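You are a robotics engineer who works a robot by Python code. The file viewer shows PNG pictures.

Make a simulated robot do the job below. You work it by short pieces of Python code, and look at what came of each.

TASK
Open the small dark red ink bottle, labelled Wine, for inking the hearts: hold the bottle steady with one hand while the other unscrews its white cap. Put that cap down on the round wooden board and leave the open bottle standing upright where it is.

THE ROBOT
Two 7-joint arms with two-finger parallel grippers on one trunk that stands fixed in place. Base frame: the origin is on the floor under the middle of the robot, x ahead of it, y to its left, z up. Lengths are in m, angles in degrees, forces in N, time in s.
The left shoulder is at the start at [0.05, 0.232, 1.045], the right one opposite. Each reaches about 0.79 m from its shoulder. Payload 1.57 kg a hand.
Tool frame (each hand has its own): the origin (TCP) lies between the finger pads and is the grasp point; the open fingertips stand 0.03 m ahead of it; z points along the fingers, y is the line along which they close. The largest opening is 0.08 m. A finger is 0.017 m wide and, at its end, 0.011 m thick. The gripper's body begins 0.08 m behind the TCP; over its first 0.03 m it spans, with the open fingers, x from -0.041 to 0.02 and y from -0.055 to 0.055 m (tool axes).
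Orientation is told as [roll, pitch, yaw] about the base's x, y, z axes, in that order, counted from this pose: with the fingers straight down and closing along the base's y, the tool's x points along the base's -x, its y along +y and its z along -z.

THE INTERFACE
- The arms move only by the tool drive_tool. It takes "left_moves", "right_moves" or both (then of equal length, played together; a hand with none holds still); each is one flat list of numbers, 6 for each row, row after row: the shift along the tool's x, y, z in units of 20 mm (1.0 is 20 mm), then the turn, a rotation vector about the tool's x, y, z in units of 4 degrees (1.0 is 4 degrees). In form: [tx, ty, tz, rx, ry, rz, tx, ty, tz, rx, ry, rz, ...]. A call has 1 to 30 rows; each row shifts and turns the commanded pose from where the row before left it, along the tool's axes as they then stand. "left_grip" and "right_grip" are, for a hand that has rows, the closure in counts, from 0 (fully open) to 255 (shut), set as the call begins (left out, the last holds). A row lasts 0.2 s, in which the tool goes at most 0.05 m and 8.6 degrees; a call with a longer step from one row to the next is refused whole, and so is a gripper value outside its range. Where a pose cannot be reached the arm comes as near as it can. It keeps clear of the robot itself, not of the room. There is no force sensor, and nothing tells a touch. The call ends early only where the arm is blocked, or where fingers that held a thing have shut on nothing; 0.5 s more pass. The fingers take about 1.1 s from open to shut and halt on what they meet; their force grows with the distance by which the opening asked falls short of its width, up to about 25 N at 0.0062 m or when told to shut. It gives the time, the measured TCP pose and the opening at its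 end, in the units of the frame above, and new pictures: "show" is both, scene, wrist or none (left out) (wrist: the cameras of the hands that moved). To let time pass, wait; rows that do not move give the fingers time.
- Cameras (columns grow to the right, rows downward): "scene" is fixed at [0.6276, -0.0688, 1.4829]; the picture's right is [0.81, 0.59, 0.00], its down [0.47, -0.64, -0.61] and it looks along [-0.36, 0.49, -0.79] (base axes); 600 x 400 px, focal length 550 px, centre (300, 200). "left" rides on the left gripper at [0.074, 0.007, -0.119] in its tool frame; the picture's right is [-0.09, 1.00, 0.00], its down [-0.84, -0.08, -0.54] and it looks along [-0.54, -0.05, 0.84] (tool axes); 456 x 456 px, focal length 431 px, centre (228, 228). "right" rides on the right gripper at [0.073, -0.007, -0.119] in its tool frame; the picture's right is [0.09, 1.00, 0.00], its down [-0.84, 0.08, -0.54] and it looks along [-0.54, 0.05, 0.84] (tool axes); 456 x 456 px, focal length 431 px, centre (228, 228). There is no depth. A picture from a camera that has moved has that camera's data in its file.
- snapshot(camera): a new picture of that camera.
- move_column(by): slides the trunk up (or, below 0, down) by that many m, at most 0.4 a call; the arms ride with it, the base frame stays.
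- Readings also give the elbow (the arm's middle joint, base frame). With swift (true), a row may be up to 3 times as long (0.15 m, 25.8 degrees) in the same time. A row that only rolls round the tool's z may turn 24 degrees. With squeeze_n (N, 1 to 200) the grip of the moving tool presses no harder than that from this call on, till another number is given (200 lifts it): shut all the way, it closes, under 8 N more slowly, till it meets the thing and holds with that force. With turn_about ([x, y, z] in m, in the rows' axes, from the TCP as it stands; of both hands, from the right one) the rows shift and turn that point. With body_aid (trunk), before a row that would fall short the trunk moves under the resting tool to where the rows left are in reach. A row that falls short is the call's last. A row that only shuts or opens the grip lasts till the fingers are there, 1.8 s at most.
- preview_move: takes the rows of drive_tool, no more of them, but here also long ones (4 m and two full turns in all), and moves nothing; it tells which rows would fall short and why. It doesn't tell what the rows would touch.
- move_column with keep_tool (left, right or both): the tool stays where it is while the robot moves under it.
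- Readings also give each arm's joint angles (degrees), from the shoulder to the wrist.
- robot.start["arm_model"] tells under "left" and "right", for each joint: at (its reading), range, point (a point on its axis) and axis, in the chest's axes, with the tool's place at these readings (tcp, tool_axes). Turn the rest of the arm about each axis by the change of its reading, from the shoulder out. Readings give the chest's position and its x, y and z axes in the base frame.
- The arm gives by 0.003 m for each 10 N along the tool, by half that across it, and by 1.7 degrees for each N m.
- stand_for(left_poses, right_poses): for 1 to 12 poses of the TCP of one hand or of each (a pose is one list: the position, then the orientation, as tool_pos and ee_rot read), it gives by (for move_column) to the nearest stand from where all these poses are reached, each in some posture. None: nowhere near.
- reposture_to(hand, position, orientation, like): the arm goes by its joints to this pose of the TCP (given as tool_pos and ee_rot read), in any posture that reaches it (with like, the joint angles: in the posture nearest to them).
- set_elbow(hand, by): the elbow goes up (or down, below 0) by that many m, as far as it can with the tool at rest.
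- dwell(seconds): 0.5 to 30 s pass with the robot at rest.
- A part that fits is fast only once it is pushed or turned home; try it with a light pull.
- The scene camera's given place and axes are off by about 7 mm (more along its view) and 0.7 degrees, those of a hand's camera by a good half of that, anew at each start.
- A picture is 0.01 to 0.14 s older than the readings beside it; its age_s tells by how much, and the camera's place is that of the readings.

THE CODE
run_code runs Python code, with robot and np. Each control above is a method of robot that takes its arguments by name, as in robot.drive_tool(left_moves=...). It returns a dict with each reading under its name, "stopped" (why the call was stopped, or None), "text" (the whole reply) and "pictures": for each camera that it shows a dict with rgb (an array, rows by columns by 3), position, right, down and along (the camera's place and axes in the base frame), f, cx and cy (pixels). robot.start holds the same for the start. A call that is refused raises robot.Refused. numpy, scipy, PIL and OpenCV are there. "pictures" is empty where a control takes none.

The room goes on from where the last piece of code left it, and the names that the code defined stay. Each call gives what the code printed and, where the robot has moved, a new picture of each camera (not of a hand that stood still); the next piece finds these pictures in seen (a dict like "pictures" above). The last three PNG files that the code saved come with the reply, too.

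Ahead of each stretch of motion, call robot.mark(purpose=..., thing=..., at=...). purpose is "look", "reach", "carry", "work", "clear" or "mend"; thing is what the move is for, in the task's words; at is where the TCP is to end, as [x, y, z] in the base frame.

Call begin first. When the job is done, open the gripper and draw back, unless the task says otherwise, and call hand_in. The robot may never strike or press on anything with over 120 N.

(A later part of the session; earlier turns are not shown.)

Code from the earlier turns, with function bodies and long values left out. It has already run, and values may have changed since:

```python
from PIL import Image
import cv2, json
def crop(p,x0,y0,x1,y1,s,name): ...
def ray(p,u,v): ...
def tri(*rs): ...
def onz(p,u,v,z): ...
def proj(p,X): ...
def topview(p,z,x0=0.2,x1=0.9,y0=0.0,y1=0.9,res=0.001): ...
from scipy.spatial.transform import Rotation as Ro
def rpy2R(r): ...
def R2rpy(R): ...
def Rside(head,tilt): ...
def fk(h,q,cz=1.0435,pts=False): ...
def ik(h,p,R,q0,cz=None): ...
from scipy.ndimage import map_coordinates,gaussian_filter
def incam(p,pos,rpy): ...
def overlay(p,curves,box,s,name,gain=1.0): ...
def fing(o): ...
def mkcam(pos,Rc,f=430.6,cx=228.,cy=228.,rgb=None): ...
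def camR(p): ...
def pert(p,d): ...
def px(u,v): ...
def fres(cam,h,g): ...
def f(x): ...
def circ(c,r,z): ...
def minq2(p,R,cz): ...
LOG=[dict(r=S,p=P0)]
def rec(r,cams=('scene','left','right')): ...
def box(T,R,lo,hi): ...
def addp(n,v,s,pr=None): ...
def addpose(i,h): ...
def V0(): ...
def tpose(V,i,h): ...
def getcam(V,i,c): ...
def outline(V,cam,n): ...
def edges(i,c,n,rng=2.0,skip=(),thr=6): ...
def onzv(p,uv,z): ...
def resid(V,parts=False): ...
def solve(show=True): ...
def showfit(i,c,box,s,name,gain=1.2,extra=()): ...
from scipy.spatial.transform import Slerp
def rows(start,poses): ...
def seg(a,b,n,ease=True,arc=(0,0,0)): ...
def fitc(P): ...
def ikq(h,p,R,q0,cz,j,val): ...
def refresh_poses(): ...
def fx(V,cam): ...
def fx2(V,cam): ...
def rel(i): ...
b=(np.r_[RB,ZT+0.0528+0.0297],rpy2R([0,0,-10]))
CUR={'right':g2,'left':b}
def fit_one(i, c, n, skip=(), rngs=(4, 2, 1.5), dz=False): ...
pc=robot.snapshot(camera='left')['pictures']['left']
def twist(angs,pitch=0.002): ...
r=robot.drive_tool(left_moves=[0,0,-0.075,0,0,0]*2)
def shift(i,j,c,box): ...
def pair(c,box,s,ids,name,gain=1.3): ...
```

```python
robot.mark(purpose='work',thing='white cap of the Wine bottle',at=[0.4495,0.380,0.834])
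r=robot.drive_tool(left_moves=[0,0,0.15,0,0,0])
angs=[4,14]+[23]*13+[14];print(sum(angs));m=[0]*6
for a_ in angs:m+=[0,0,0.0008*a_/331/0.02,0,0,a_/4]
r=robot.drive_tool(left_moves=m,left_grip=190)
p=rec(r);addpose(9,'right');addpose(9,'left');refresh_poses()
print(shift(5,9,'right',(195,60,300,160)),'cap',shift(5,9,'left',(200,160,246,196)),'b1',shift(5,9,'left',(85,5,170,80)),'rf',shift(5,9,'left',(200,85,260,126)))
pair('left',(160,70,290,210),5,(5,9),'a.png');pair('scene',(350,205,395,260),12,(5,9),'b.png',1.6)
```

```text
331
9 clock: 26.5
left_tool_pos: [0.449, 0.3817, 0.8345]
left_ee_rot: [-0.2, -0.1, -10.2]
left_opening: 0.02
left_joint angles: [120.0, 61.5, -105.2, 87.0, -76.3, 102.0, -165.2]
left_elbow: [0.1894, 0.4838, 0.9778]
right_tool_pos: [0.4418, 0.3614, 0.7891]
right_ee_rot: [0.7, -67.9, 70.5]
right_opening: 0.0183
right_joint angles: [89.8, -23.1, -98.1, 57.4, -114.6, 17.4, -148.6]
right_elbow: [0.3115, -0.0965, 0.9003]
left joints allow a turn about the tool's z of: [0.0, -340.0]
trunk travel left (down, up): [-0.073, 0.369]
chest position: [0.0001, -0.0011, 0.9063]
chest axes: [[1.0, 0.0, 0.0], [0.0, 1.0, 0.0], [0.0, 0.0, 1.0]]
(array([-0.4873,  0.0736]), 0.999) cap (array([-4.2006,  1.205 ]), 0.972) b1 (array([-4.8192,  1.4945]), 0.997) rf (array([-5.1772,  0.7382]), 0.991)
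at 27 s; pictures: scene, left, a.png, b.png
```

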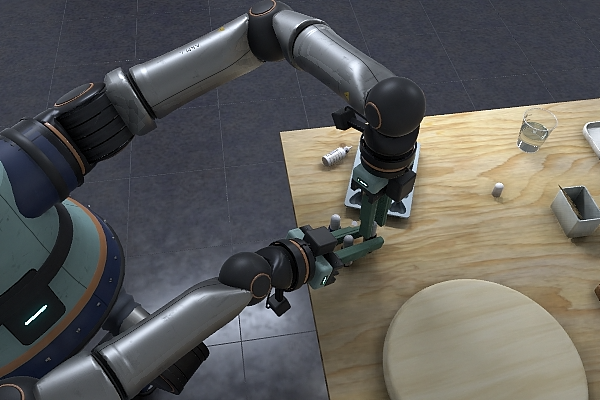

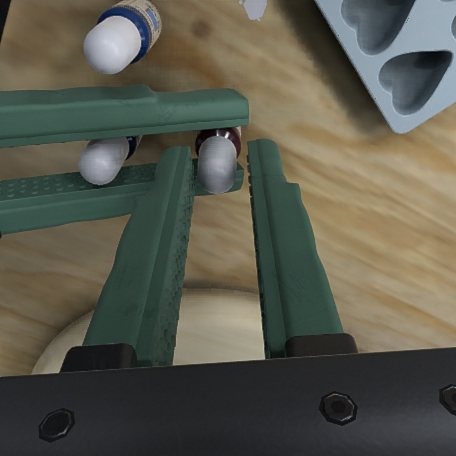

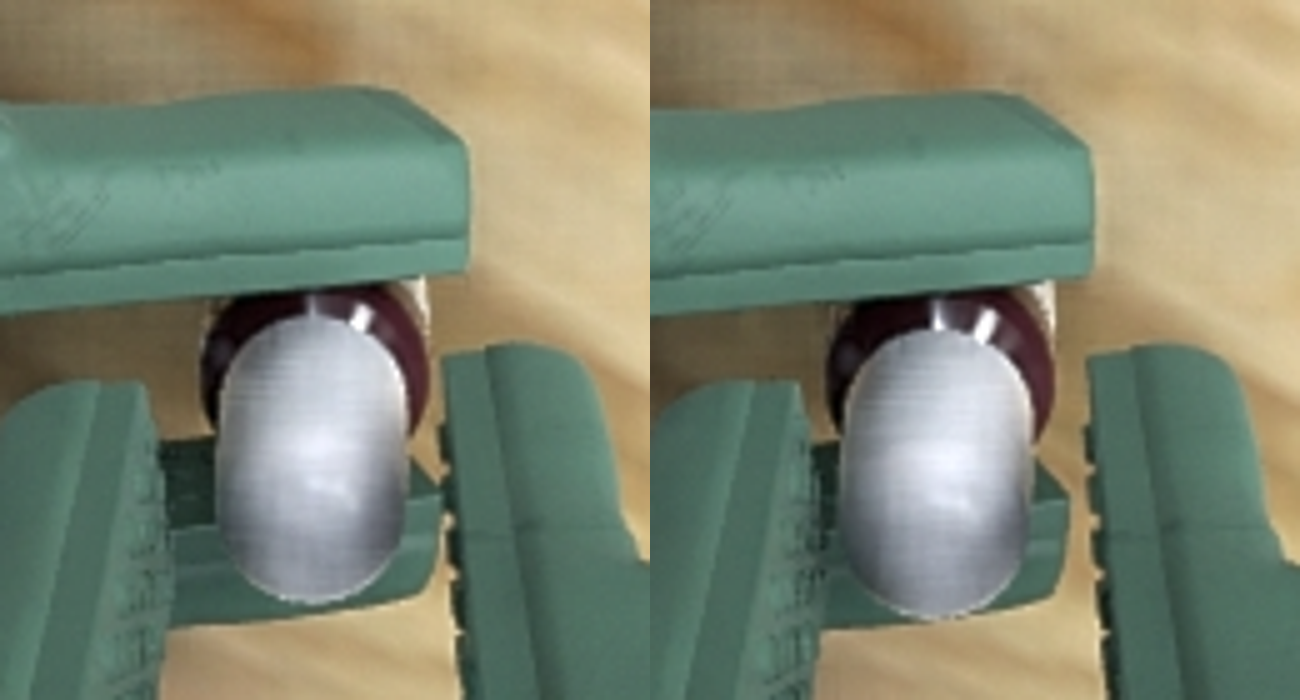

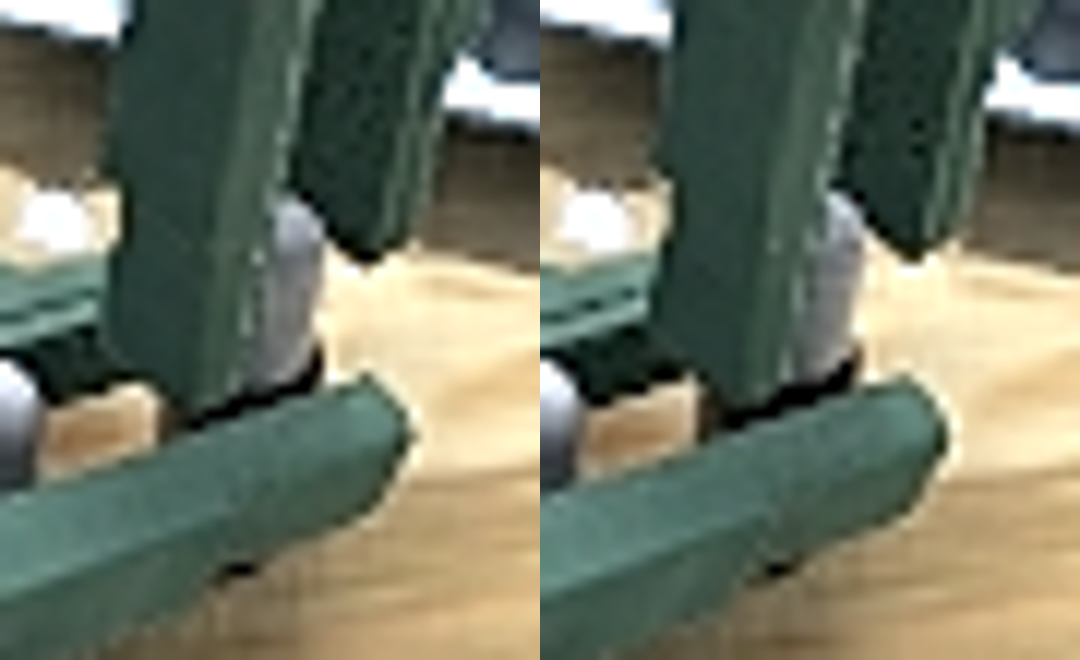

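```python
robot.mark(purpose='work',thing='white cap of the Wine bottle',at=[0.4495,0.380,0.838])
r=robot.drive_tool(left_moves=[0,-0.03,0,0,0,0]+[0]*6,left_grip=255)
p=rec(r);addpose(10,'right');addpose(10,'left')
if 0.010<r['left_opening']<0.017: r=twist([7,15]+[22]*13+[15,8],pitch=0.0046)
p=rec(r);addpose(11,'right');addpose(11,'left');refresh_poses()
print('b2 in right',shift(7,11,'right',(195,60,300,160)))
print('cap in left cam',shift(10,11,'left',(203,160,242,196)),'right finger',shift(7,11,'left',(190,80,232,112)),'b1',shift(7,11,'left',(45,45,140,140)))
pair('left',(180,70,265,205),7,(7,11),'a.png');pair('scene',(350,205,395,260),12,(7,11),'b.png',1.6)
```

```text
10 clock: 27.3
left_tool_pos: [0.4478, 0.3795, 0.8341]
left_ee_rot: [-0.3, -0.1, -9.8]
left_opening: 0.0133
left_joint angles: [120.0, 61.5, -105.1, 87.1, -76.2, 102.0, -164.7]
left_elbow: [0.19, 0.4814, 0.9814]
right_tool_pos: [0.4417, 0.3616, 0.7892]
right_ee_rot: [0.7, -67.9, 70.5]
right_opening: 0.0183
right_joint angles: [89.9, -23.2, -98.2, 57.3, -114.4, 17.4, -148.7]
right_elbow: [0.3115, -0.0965, 0.9003]
left joints allow a turn about the tool's z of: [0.0, -340.0]
trunk travel left (down, up): [-0.073, 0.369]
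chest position: [0.0001, -0.0011, 0.9063]
chest axes: [[1.0, 0.0, 0.0], [0.0, 1.0, 0.0], [0.0, 0.0, 1.0]]
11 clock: 31.1
left_tool_pos: [0.4473, 0.3804, 0.8376]
left_ee_rot: [0.1, -0.4, -38.8]
left_opening: 0.0133
left_joint angles: [136.0, 57.7, -127.7, 87.5, -67.5, 93.8, 163.9]
left_elbow: [0.1763, 0.4717, 1.019]
right_tool_pos: [0.4414, 0.3614, 0.7891]
right_ee_rot: [0.8, -68.0, 70.6]
right_opening: 0.0183
right_joint angles: [89.8, -23.1, -98.1, 57.5, -114.6, 17.4, -148.6]
right_elbow: [0.3135, -0.0982, 0.8963]
left joints allow a turn about the tool's z of: [340.0, -10.0]
trunk travel left (down, up): [-0.073, 0.369]
chest position: [0.0001, -0.0011, 0.9061]
chest axes: [[1.0, 0.0, 0.0001], [0.0, 1.0, 0.0], [-0.0001, 0.0, 1.0]]
b2 in right (array([-2.4761, -0.2493]), 0.997)
cap in left cam (array([0.1519, 5.1436]), 0.851) right finger (array([ 1.051, -0.272]), 0.991) b1 (array([4.6023, 0.9886]), 0.99)
at 31 s; pictures: scene, left, a.png, b.png
```

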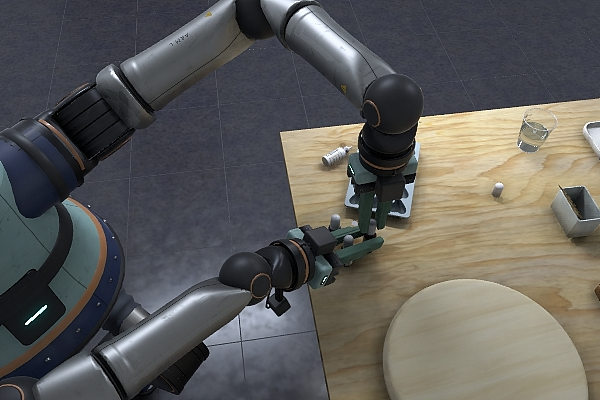

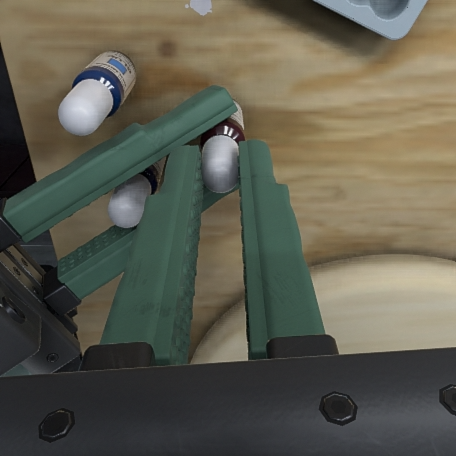

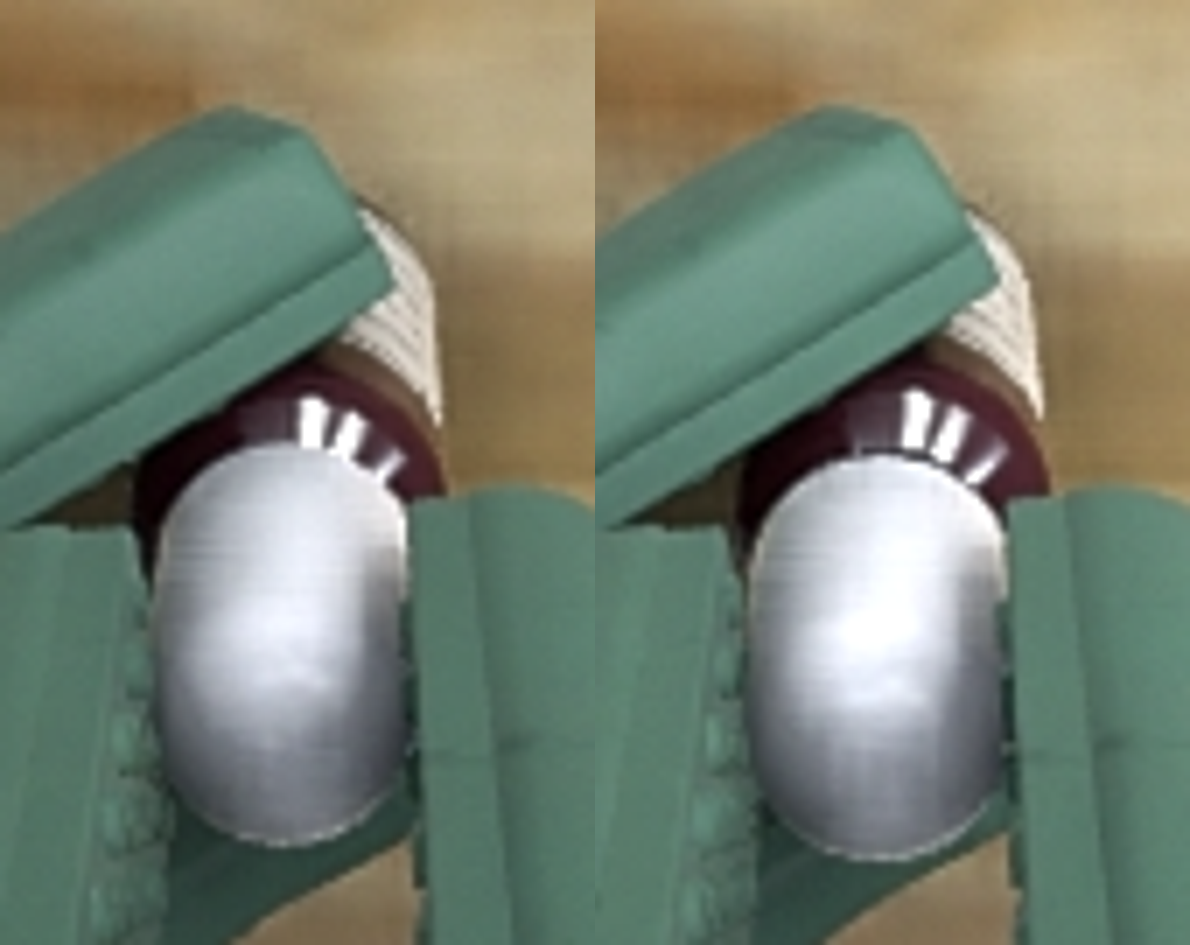

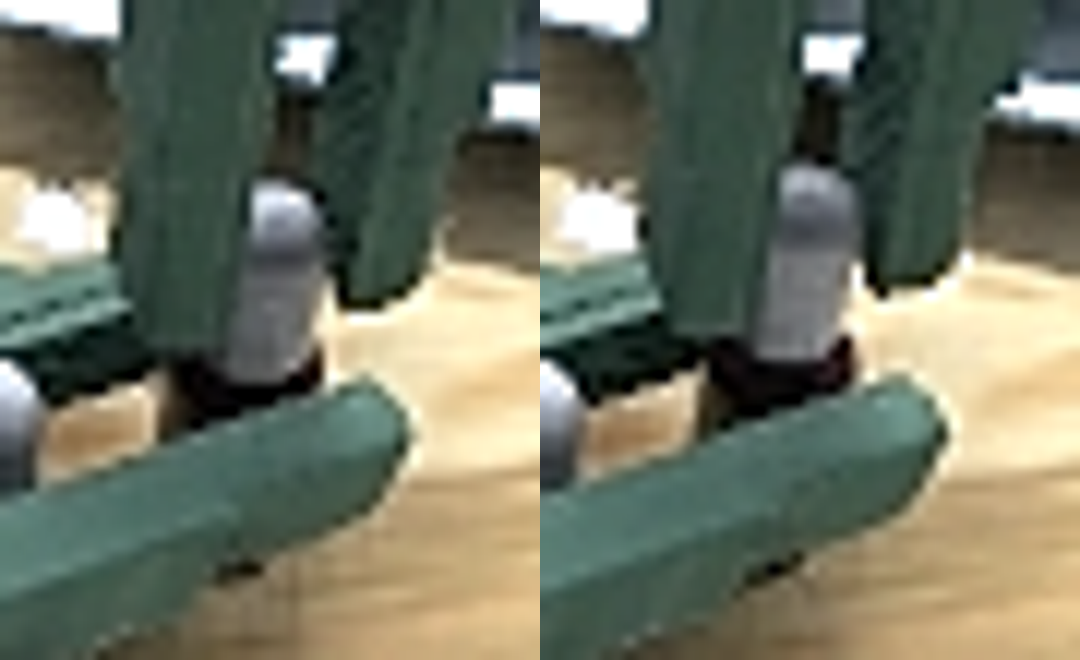

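```python
robot.mark(purpose='carry',thing='white cap of the Wine bottle',at=[0.4485,0.380,0.868])
r=robot.drive_tool(left_moves=[0,0,-0.1,0,0,0]*2)
p=rec(r);addpose(12,'right');addpose(12,'left');refresh_poses()
s1=shift(11,12,'right',(195,60,300,160));s2=shift(11,12,'left',(190,80,232,112));print('b2 in right',s1,'right finger in left',s2)
pair('left',(180,70,265,205),7,(11,12),'a.png');pair('scene',(350,205,395,260),12,(11,12),'b.png',1.6)
```

```text
12 clock: 31.8
left_tool_pos: [0.4482, 0.3806, 0.8419]
left_ee_rot: [0.0, -0.3, -39.0]
left_opening: 0.0133
left_joint angles: [136.2, 57.4, -127.5, 86.9, -67.2, 94.5, 163.5]
left_elbow: [0.1798, 0.4733, 1.0204]
right_tool_pos: [0.4417, 0.3613, 0.7892]
right_ee_rot: [0.8, -68.0, 70.4]
right_opening: 0.0183
right_joint angles: [89.9, -23.1, -98.1, 57.5, -114.6, 17.4, -148.6]
right_elbow: [0.314, -0.098, 0.9007]
left joints allow a turn about the tool's z of: [340.0, -10.0]
trunk travel left (down, up): [-0.073, 0.369]
chest position: [0.0001, -0.0011, 0.9061]
chest axes: [[1.0, 0.0, 0.0], [0.0, 1.0, 0.0], [0.0, 0.0, 1.0]]
b2 in right (array([1.1382, 0.0016]), 0.999) right finger in left (array([-0.5201, -2.1868]), 0.989)
at 32 s; pictures: scene, left, a.png, b.png
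```

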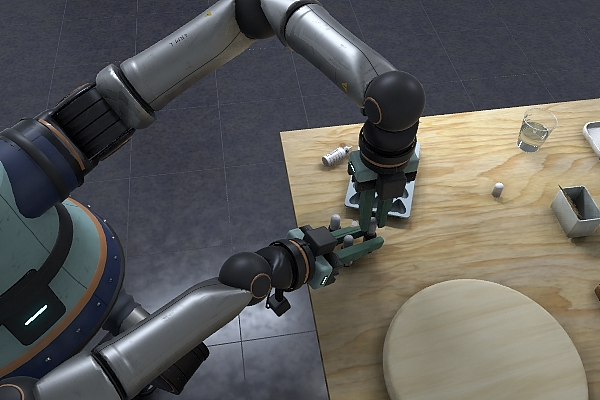

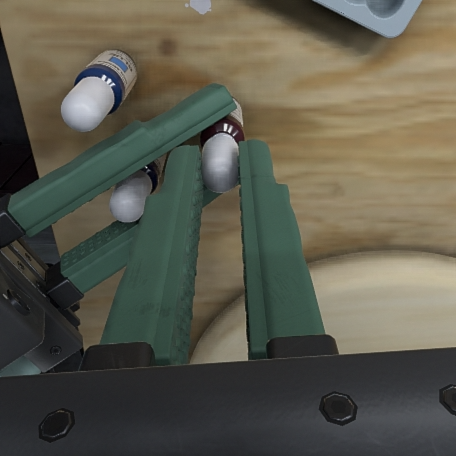

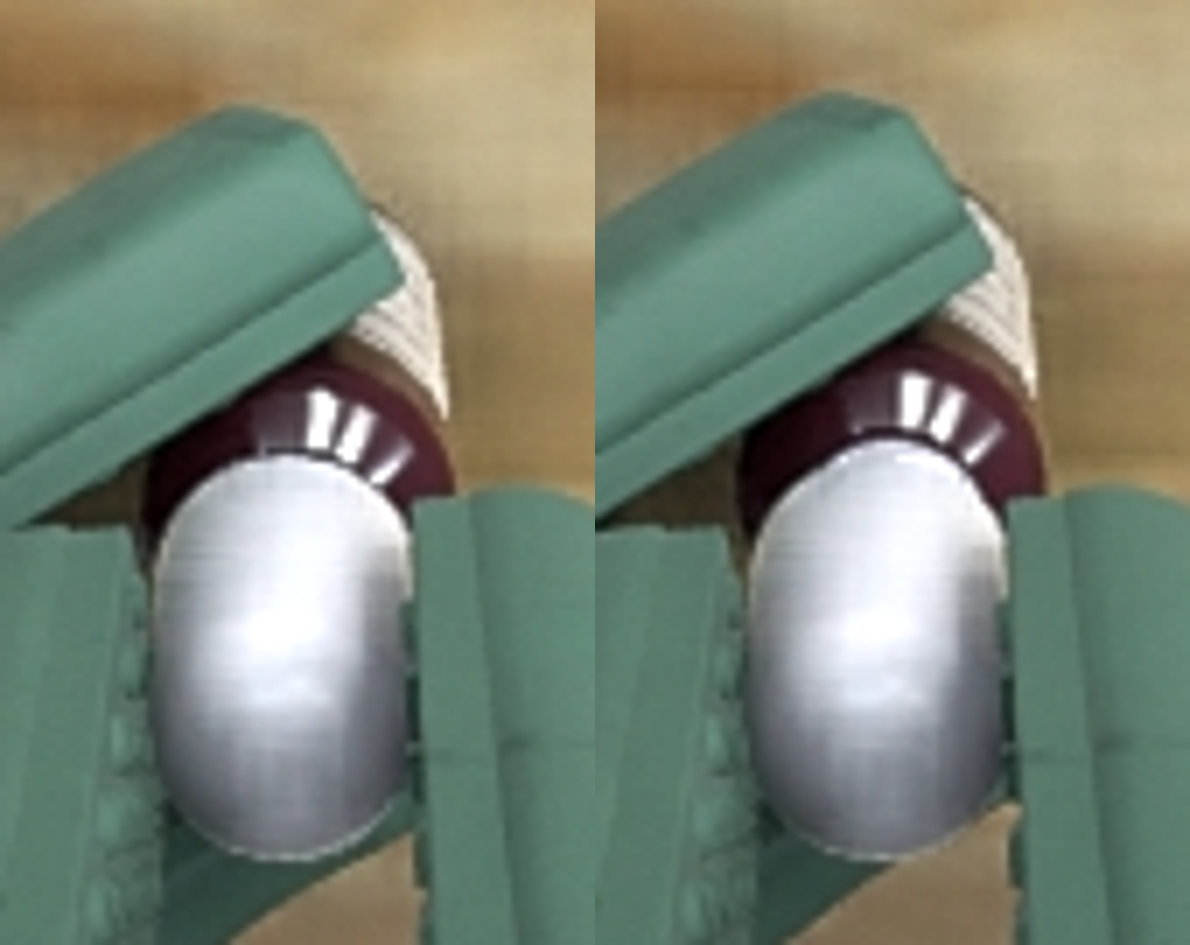

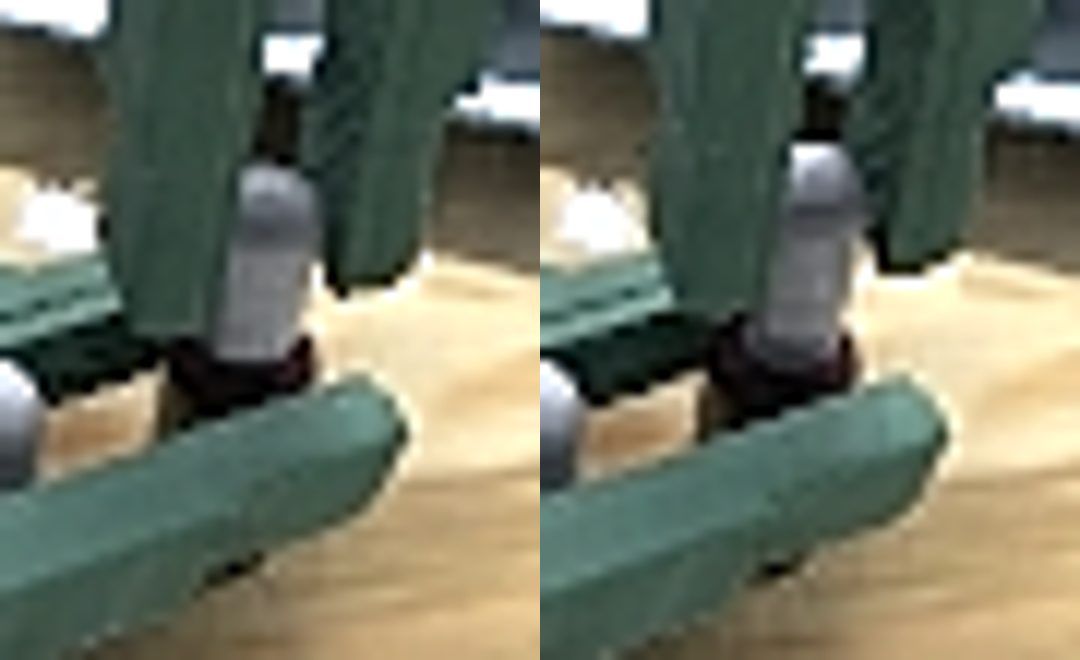

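```python
V=V0();T,Rt=tpose(V,12,'left');print(T);CUR['left']=(T,Rt)
Rf=rpy2R([0,0,-45]);PL=np.array([0.596,0.305])
up=[(T+[0,0,z],Rt) for z in(0.004,0.010,0.017,0.023)]
c0=up[-1][0];c3=np.r_[PL,0.8235];c1=c0+[0,0,0.022];c2=c3+[0,0,0.04]
sl=Slerp([0,1],Ro.from_matrix([Rt,Rf]))
ps=up+[((1-t)**3*c0+3*t*(1-t)**2*c1+3*t*t*(1-t)*c2+t**3*c3,sl(t).as_matrix()) for t in np.arange(1,12)/11]
ll=rows(CUR['left'],ps);pv=robot.preview_move(left_moves=ll)['text'];print(pv)
if pv.startswith('every row'):
    robot.mark(purpose='carry',thing='white cap to the round wooden board',at=[0.596,0.305,0.817])
    r=robot.drive_tool(left_moves=ll);CUR['left']=ps[-1]
    p=rec(r);addpose(13,'right');addpose(13,'left');refresh_poses()
    showfit(13,'scene',(320,200,480,360),6,'b.png',1.2)
    pair('left',(180,100,265,235),7,(11,13),'a.png',1.0)
```

```text
[0.4483 0.3804 0.8418]
every row is in reach
13 clock: 35.3
left_tool_pos: [0.5962, 0.304, 0.8241]
left_ee_rot: [0.1, -0.1, -45.1]
left_opening: 0.0133
left_joint angles: [112.4, 22.0, -121.9, 34.4, -59.7, 94.7, 142.8]
left_elbow: [0.3115, 0.324, 1.0004]
right_tool_pos: [0.4417, 0.3614, 0.7892]
right_ee_rot: [0.8, -68.0, 70.4]
right_opening: 0.0183
right_joint angles: [90.0, -23.1, -98.1, 57.5, -114.4, 17.5, -148.7]
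right_elbow: [0.3128, -0.0976, 0.8978]
left joints allow a turn about the tool's z of: [310.0, -30.0]
trunk travel left (down, up): [-0.073, 0.369]
chest position: [0.0, -0.0008, 0.9042]
chest axes: [[1.0, 0.0, 0.0001], [0.0, 1.0, 0.0], [-0.0001, 0.0, 1.0]]
at 35 s; pictures: scene, left, b.png, a.png
```

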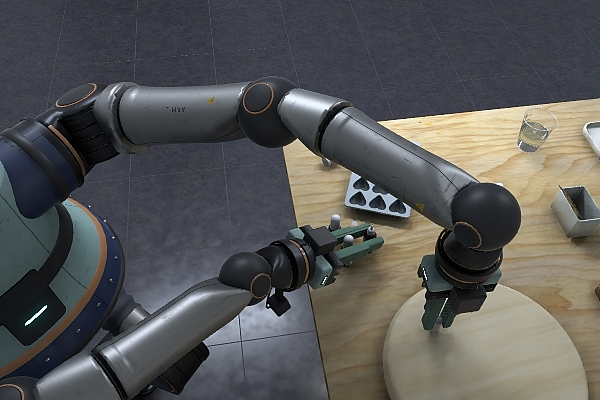

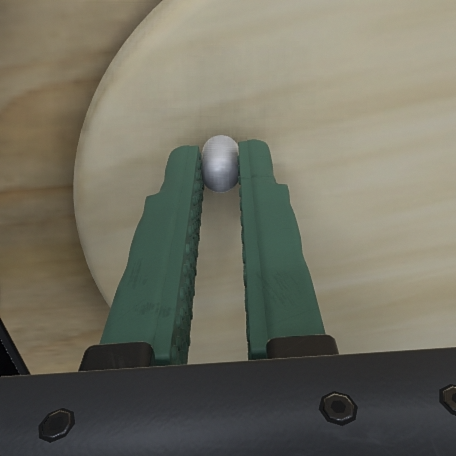

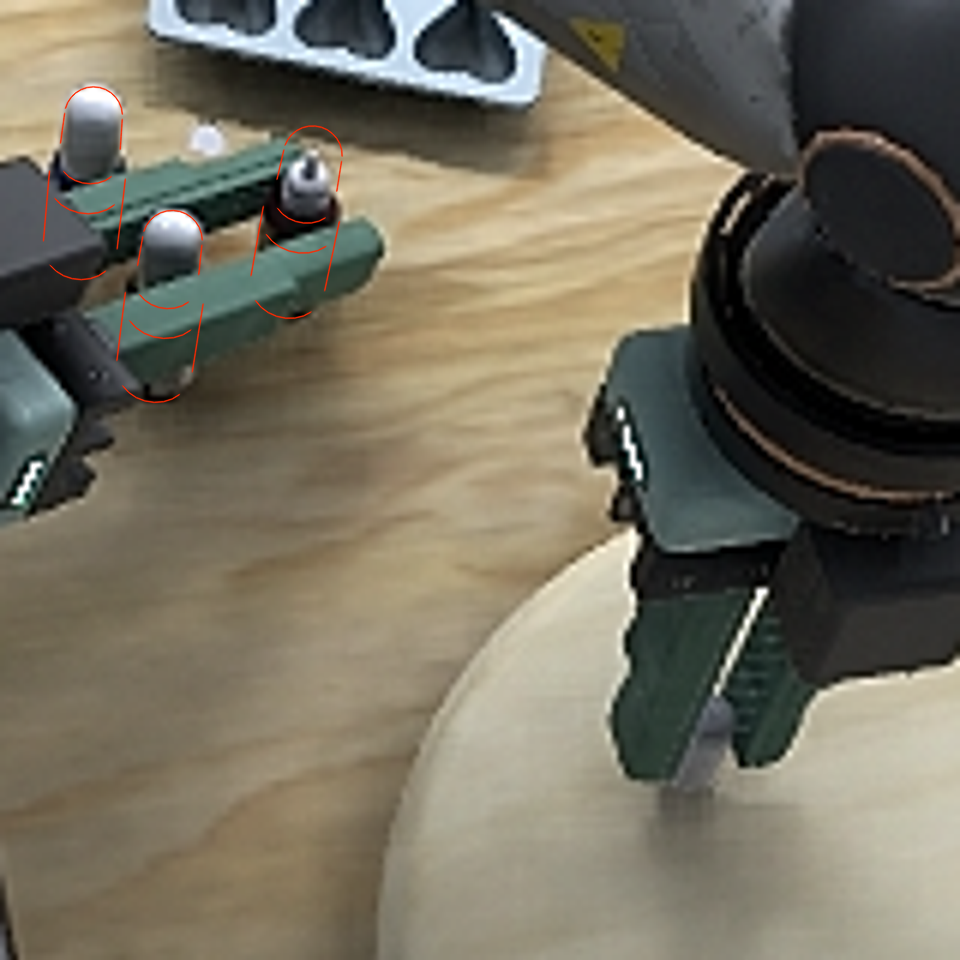

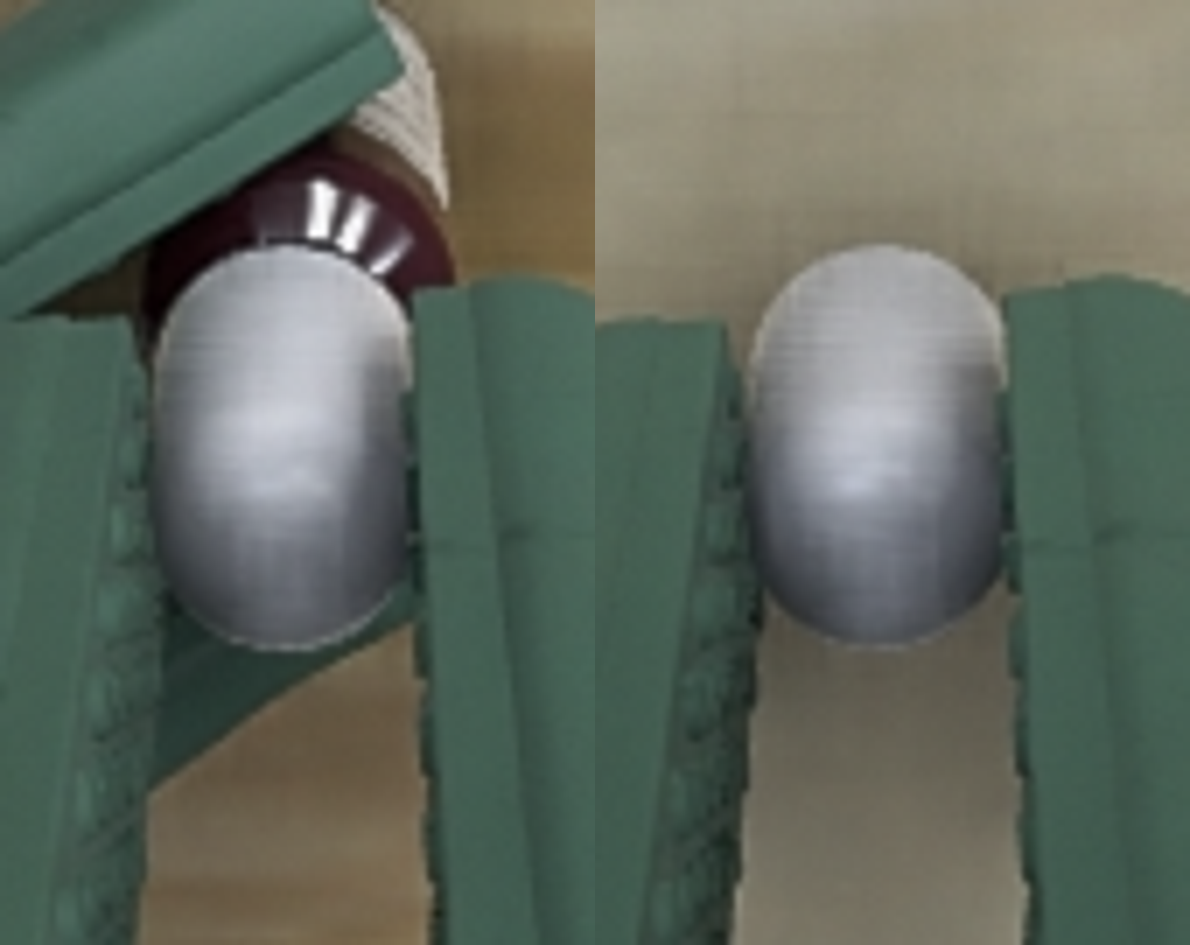

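```python
V=V0();T,Rt=tpose(V,13,'left');print(T,fk('left',r['left_joint angles'],0.905)[0])
def ortho(cam,z,xs,ys):
    X,Y=np.meshgrid(xs,ys,indexing='ij');uv=proj(cam,np.stack([X,Y,np.full_like(X,z)],-1))
    im=np.log(np.asarray(cam['rgb'],float)+1);im=im[...,2]*1.5+im[...,1]*.5-im[...,0]
    o=map_coordinates(im,[uv[...,1]-.5,uv[...,0]-.5],order=1,mode='nearest');return gaussian_filter(o,1.5)-gaussian_filter(o,7),uv
xs=np.arange(0.56,0.70,0.001);ys=np.arange(0.26,0.41,0.001);cl=getcam(V,13,'left')
for oc in((2,'scene'),(0,'left')):
    co=getcam(V,*oc);res=[]
    for z in np.arange(0.770,0.787,0.001):
        A,uv=ortho(cl,z,xs,ys);B_,uw=ortho(co,z,xs,ys);X,Y=np.meshgrid(xs,ys,indexing='ij')
        m=(np.hypot(X-0.675,Y-0.30)<0.11)&(uv[...,0]<440)&(uv[...,1]>15)&(uv[...,1]<310)&((uv[...,0]>350)|(uv[...,1]<95))&(uw[...,1]<(345 if oc[1]=='left' else 390))
        res.append((round(z,3),round(np.corrcoef(A[m],B_[m])[0,1],2)))
    print(oc,[(float(a),float(b)) for a,b in res])
cr=getcam(V,3,'right')
for z in(0.777,0.778,0.779):
    uv=proj(cr,circ((0.675,0.300),0.125,z));m=(uv[:,0]>0)&(uv[:,0]<12);print(z,uv[m][:,1].max()*8,'seen 743')
overlay(cl,[circ((0.675,0.300),0.131,0.756),circ((0.675,0.300),0.125,0.778)],(0,0,456,456),2,'a.png')
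```

```text
[0.5965 0.3044 0.8241] [0.5957 0.3051 0.8259]
(2, 'scene') [(0.77, -0.21), (0.771, -0.1), (0.772, 0.04), (0.773, 0.2), (0.774, 0.39), (0.775, 0.58), (0.776, 0.76), (0.777, 0.9), (0.778, 0.97), (0.779, 0.97), (0.78, 0.88), (0.781, 0.72), (0.782, 0.53), (0.783, 0.32), (0.784, 0.13), (0.785, -0.04), (0.786, -0.17), (0.787, -0.26)]
(0, 'left') [(0.77, 0.46), (0.771, 0.55), (0.772, 0.64), (0.773, 0.72), (0.774, 0.79), (0.775, 0.86), (0.776, 0.92), (0.777, 0.95), (0.778, 0.97), (0.779, 0.97), (0.78, 0.95), (0.781, 0.9), (0.782, 0.84), (0.783, 0.76), (0.784, 0.67), (0.785, 0.57), (0.786, 0.48), (0.787, 0.39)]
0.777 736.0710478412323 seen 743
0.778 747.5133310073725 seen 743
0.779 758.94185276345 seen 743
at 35 s; pictures: a.png
```

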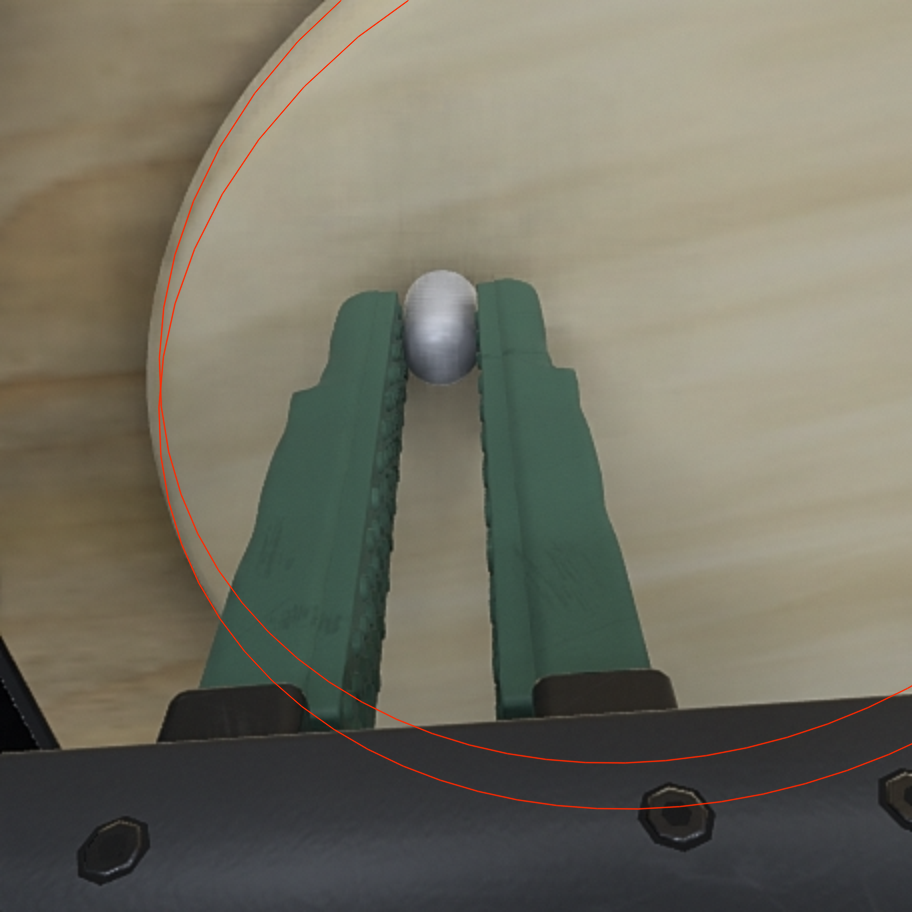

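```python
r=robot.drive_tool(left_moves=[0,0,0.18,0,0,0, 0,0,0.12,0,0,0, 0,0,0.065,0,0,0]);print(r['left_tool_pos'],r['left_opening'],r['stopped'])
robot.mark(purpose='clear',thing='white cap and open Wine bottle',at=[0.596,0.305,0.817])
r=robot.drive_tool(left_moves=[0]*6,right_moves=[0]*6,left_grip=150,right_grip=174)
p=rec(r);addpose(14,'right');addpose(14,'left');refresh_poses()
showfit(14,'scene',(320,200,480,360),6,'b.png',1.2)
```

```text
[0.5962, 0.305, 0.8193] 0.0133 None
14 clock: 36.8
left_tool_pos: [0.5958, 0.305, 0.8168]
left_ee_rot: [-0.4, 0.0, -45.0]
left_opening: 0.0335
left_joint angles: [111.5, 22.1, -121.8, 34.3, -59.6, 94.3, 142.7]
left_elbow: [0.3135, 0.3272, 0.9978]
right_tool_pos: [0.4416, 0.3614, 0.7892]
right_ee_rot: [0.8, -68.0, 70.4]
right_opening: 0.0251
right_joint angles: [90.0, -23.1, -98.1, 57.5, -114.5, 17.5, -148.6]
right_elbow: [0.3128, -0.0976, 0.8978]
left joints allow a turn about the tool's z of: [310.0, -30.0]
right joints allow a turn about the tool's z of: [340.0, -30.0]
trunk travel left (down, up): [-0.073, 0.369]
chest position: [0.0, -0.0008, 0.9042]
chest axes: [[1.0, 0.0, 0.0], [0.0, 1.0, 0.0], [0.0, 0.0, 1.0]]
at 37 s; pictures: scene, right, left, b.png
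```

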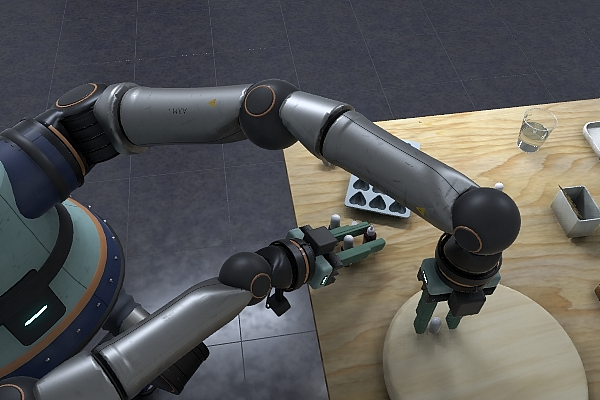

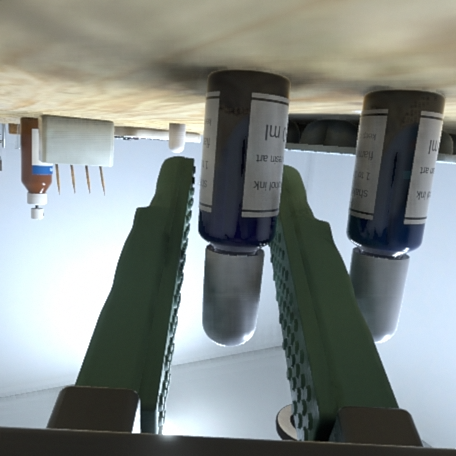

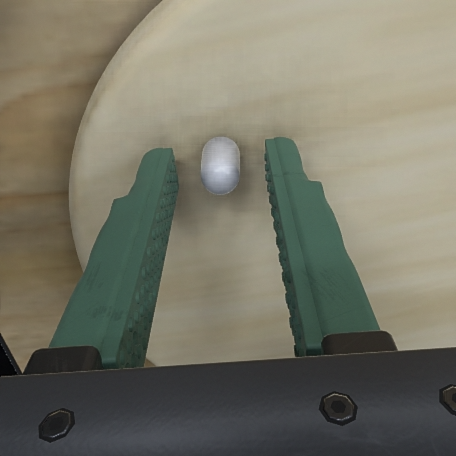

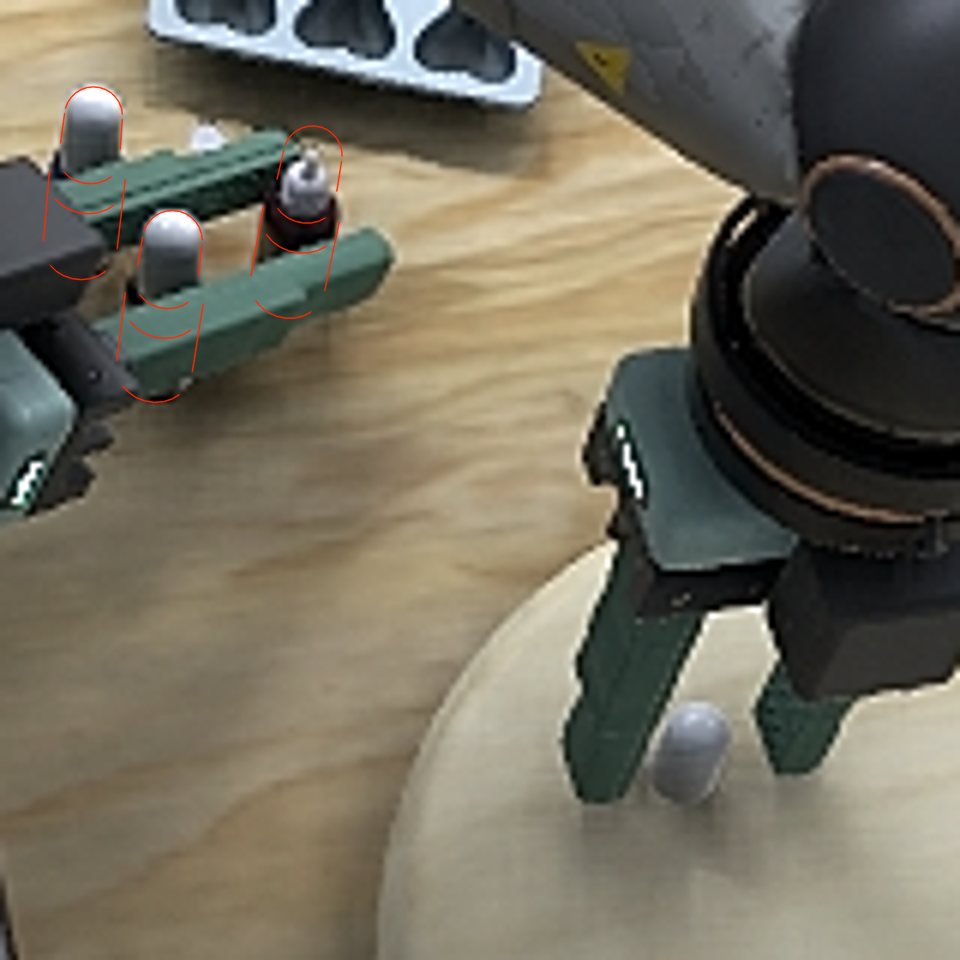

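```python
V=V0();CUR={h:tpose(V,14,h) for h in('left','right')}
s=np.arange(1,13)/12;s=0.4*s+0.6*(3*s*s-2*s**3)
T,Rt=CUR['right'];pr=[(T-0.14*t*Rt[:,2]+[0,0,0.025*t],Rt) for t in s]
T,Rt=CUR['left'];pl=[(T+np.array([0,0,0.085])*t+np.array([-0.05,0.03,0])*t**1.5,Rt) for t in s]
rr_=rows(CUR['right'],pr);ll=rows(CUR['left'],pl);pv=robot.preview_move(left_moves=ll,right_moves=rr_)['text'];print(pv)
if pv.startswith('every row'):
    robot.mark(purpose='clear',thing='white cap and open Wine bottle',at=[float(v) for v in pl[-1][0]])
    r=robot.drive_tool(left_moves=ll,right_moves=rr_,left_grip=0)
    p=rec(r);addpose(15,'right');addpose(15,'left');refresh_poses()
    pair('scene',(315,195,395,280),7,(0,15),'a.png',1.2)
    overlay(p['scene'],[],(320,200,480,360),6,'b.png',1.1)
```

```text
every row is in reach
15 clock: 39.7
left_tool_pos: [0.5461, 0.3348, 0.9017]
left_ee_rot: [-0.4, -0.1, -45.0]
left_opening: 0.08
left_joint angles: [124.7, 31.2, -121.4, 47.1, -60.5, 101.8, 145.8]
left_elbow: [0.2697, 0.3717, 1.0435]
right_tool_pos: [0.401, 0.2388, 0.8683]
right_ee_rot: [0.8, -68.0, 70.3]
right_opening: 0.0251
right_joint angles: [96.2, 3.7, -87.9, 98.4, -126.6, 33.0, -132.2]
right_elbow: [0.3451, -0.2287, 0.9387]
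left joints allow a turn about the tool's z of: [320.0, -30.0]
right joints allow a turn about the tool's z of: [190.0, -100.0]
trunk travel left (down, up): [-0.073, 0.369]
chest position: [0.0, -0.0008, 0.9042]
chest axes: [[1.0, 0.0, -0.0001], [0.0, 1.0, 0.0], [0.0001, 0.0, 1.0]]
at 40 s; pictures: scene, right, left, a.png, b.png
```

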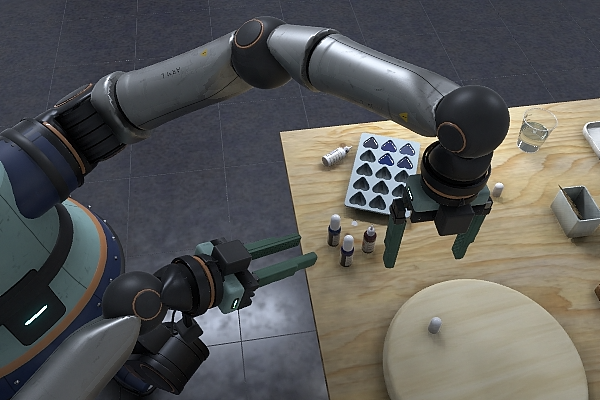

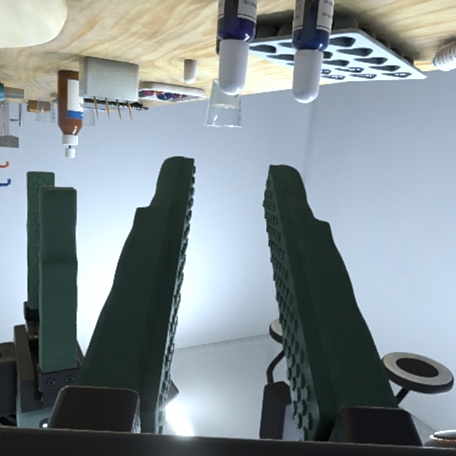

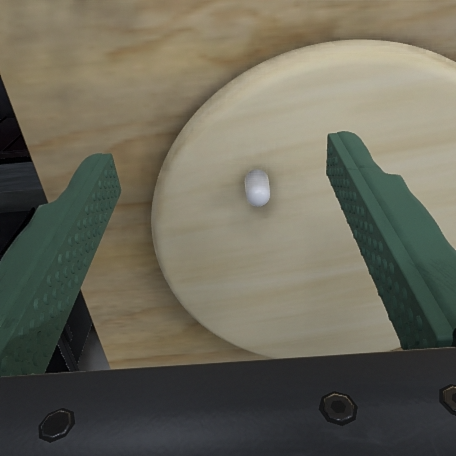

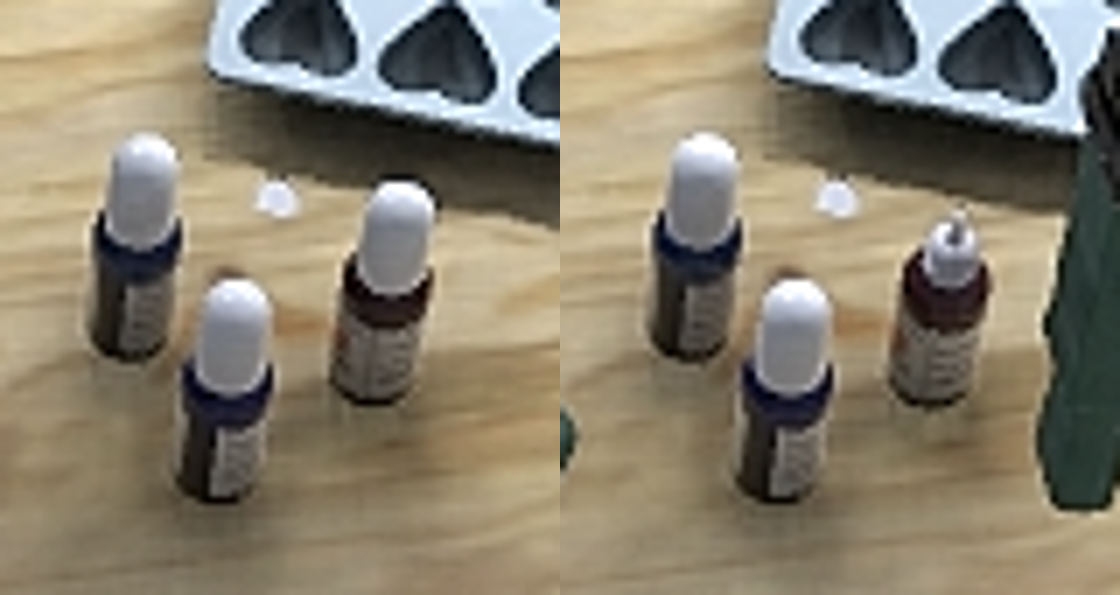

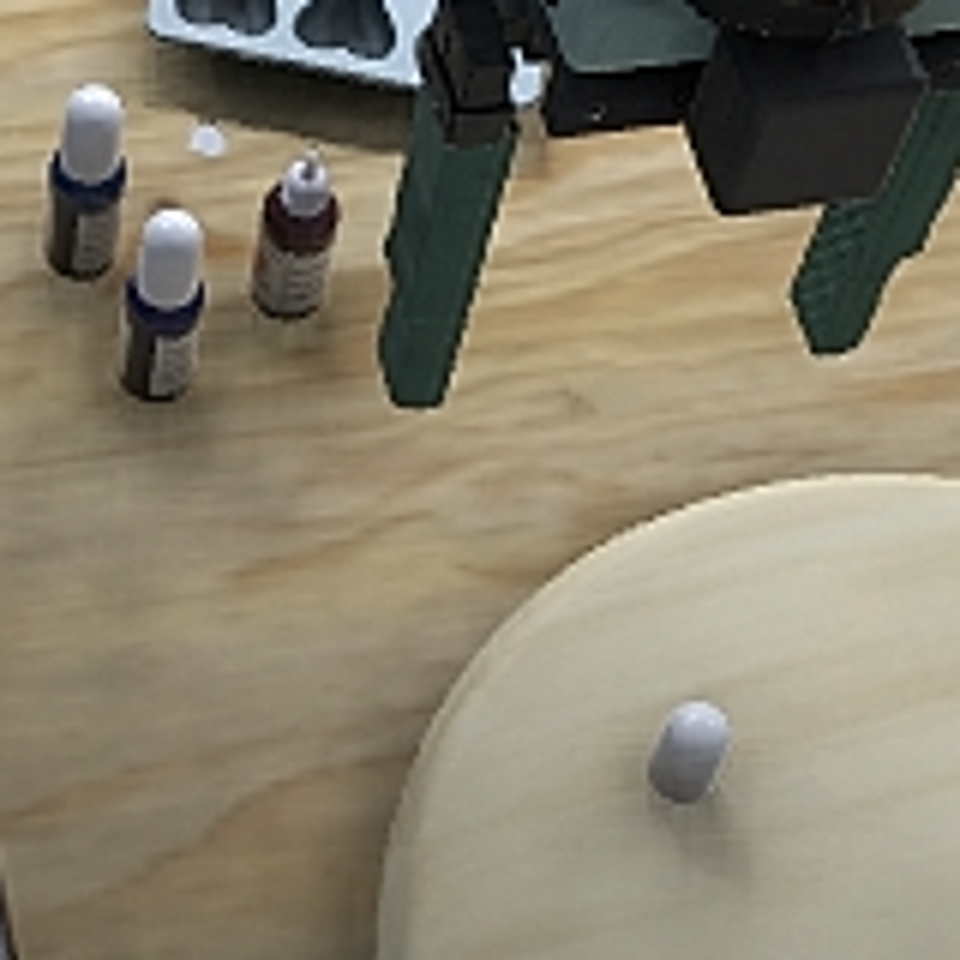

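Request:
hand_in()

```text
Handed in.
```

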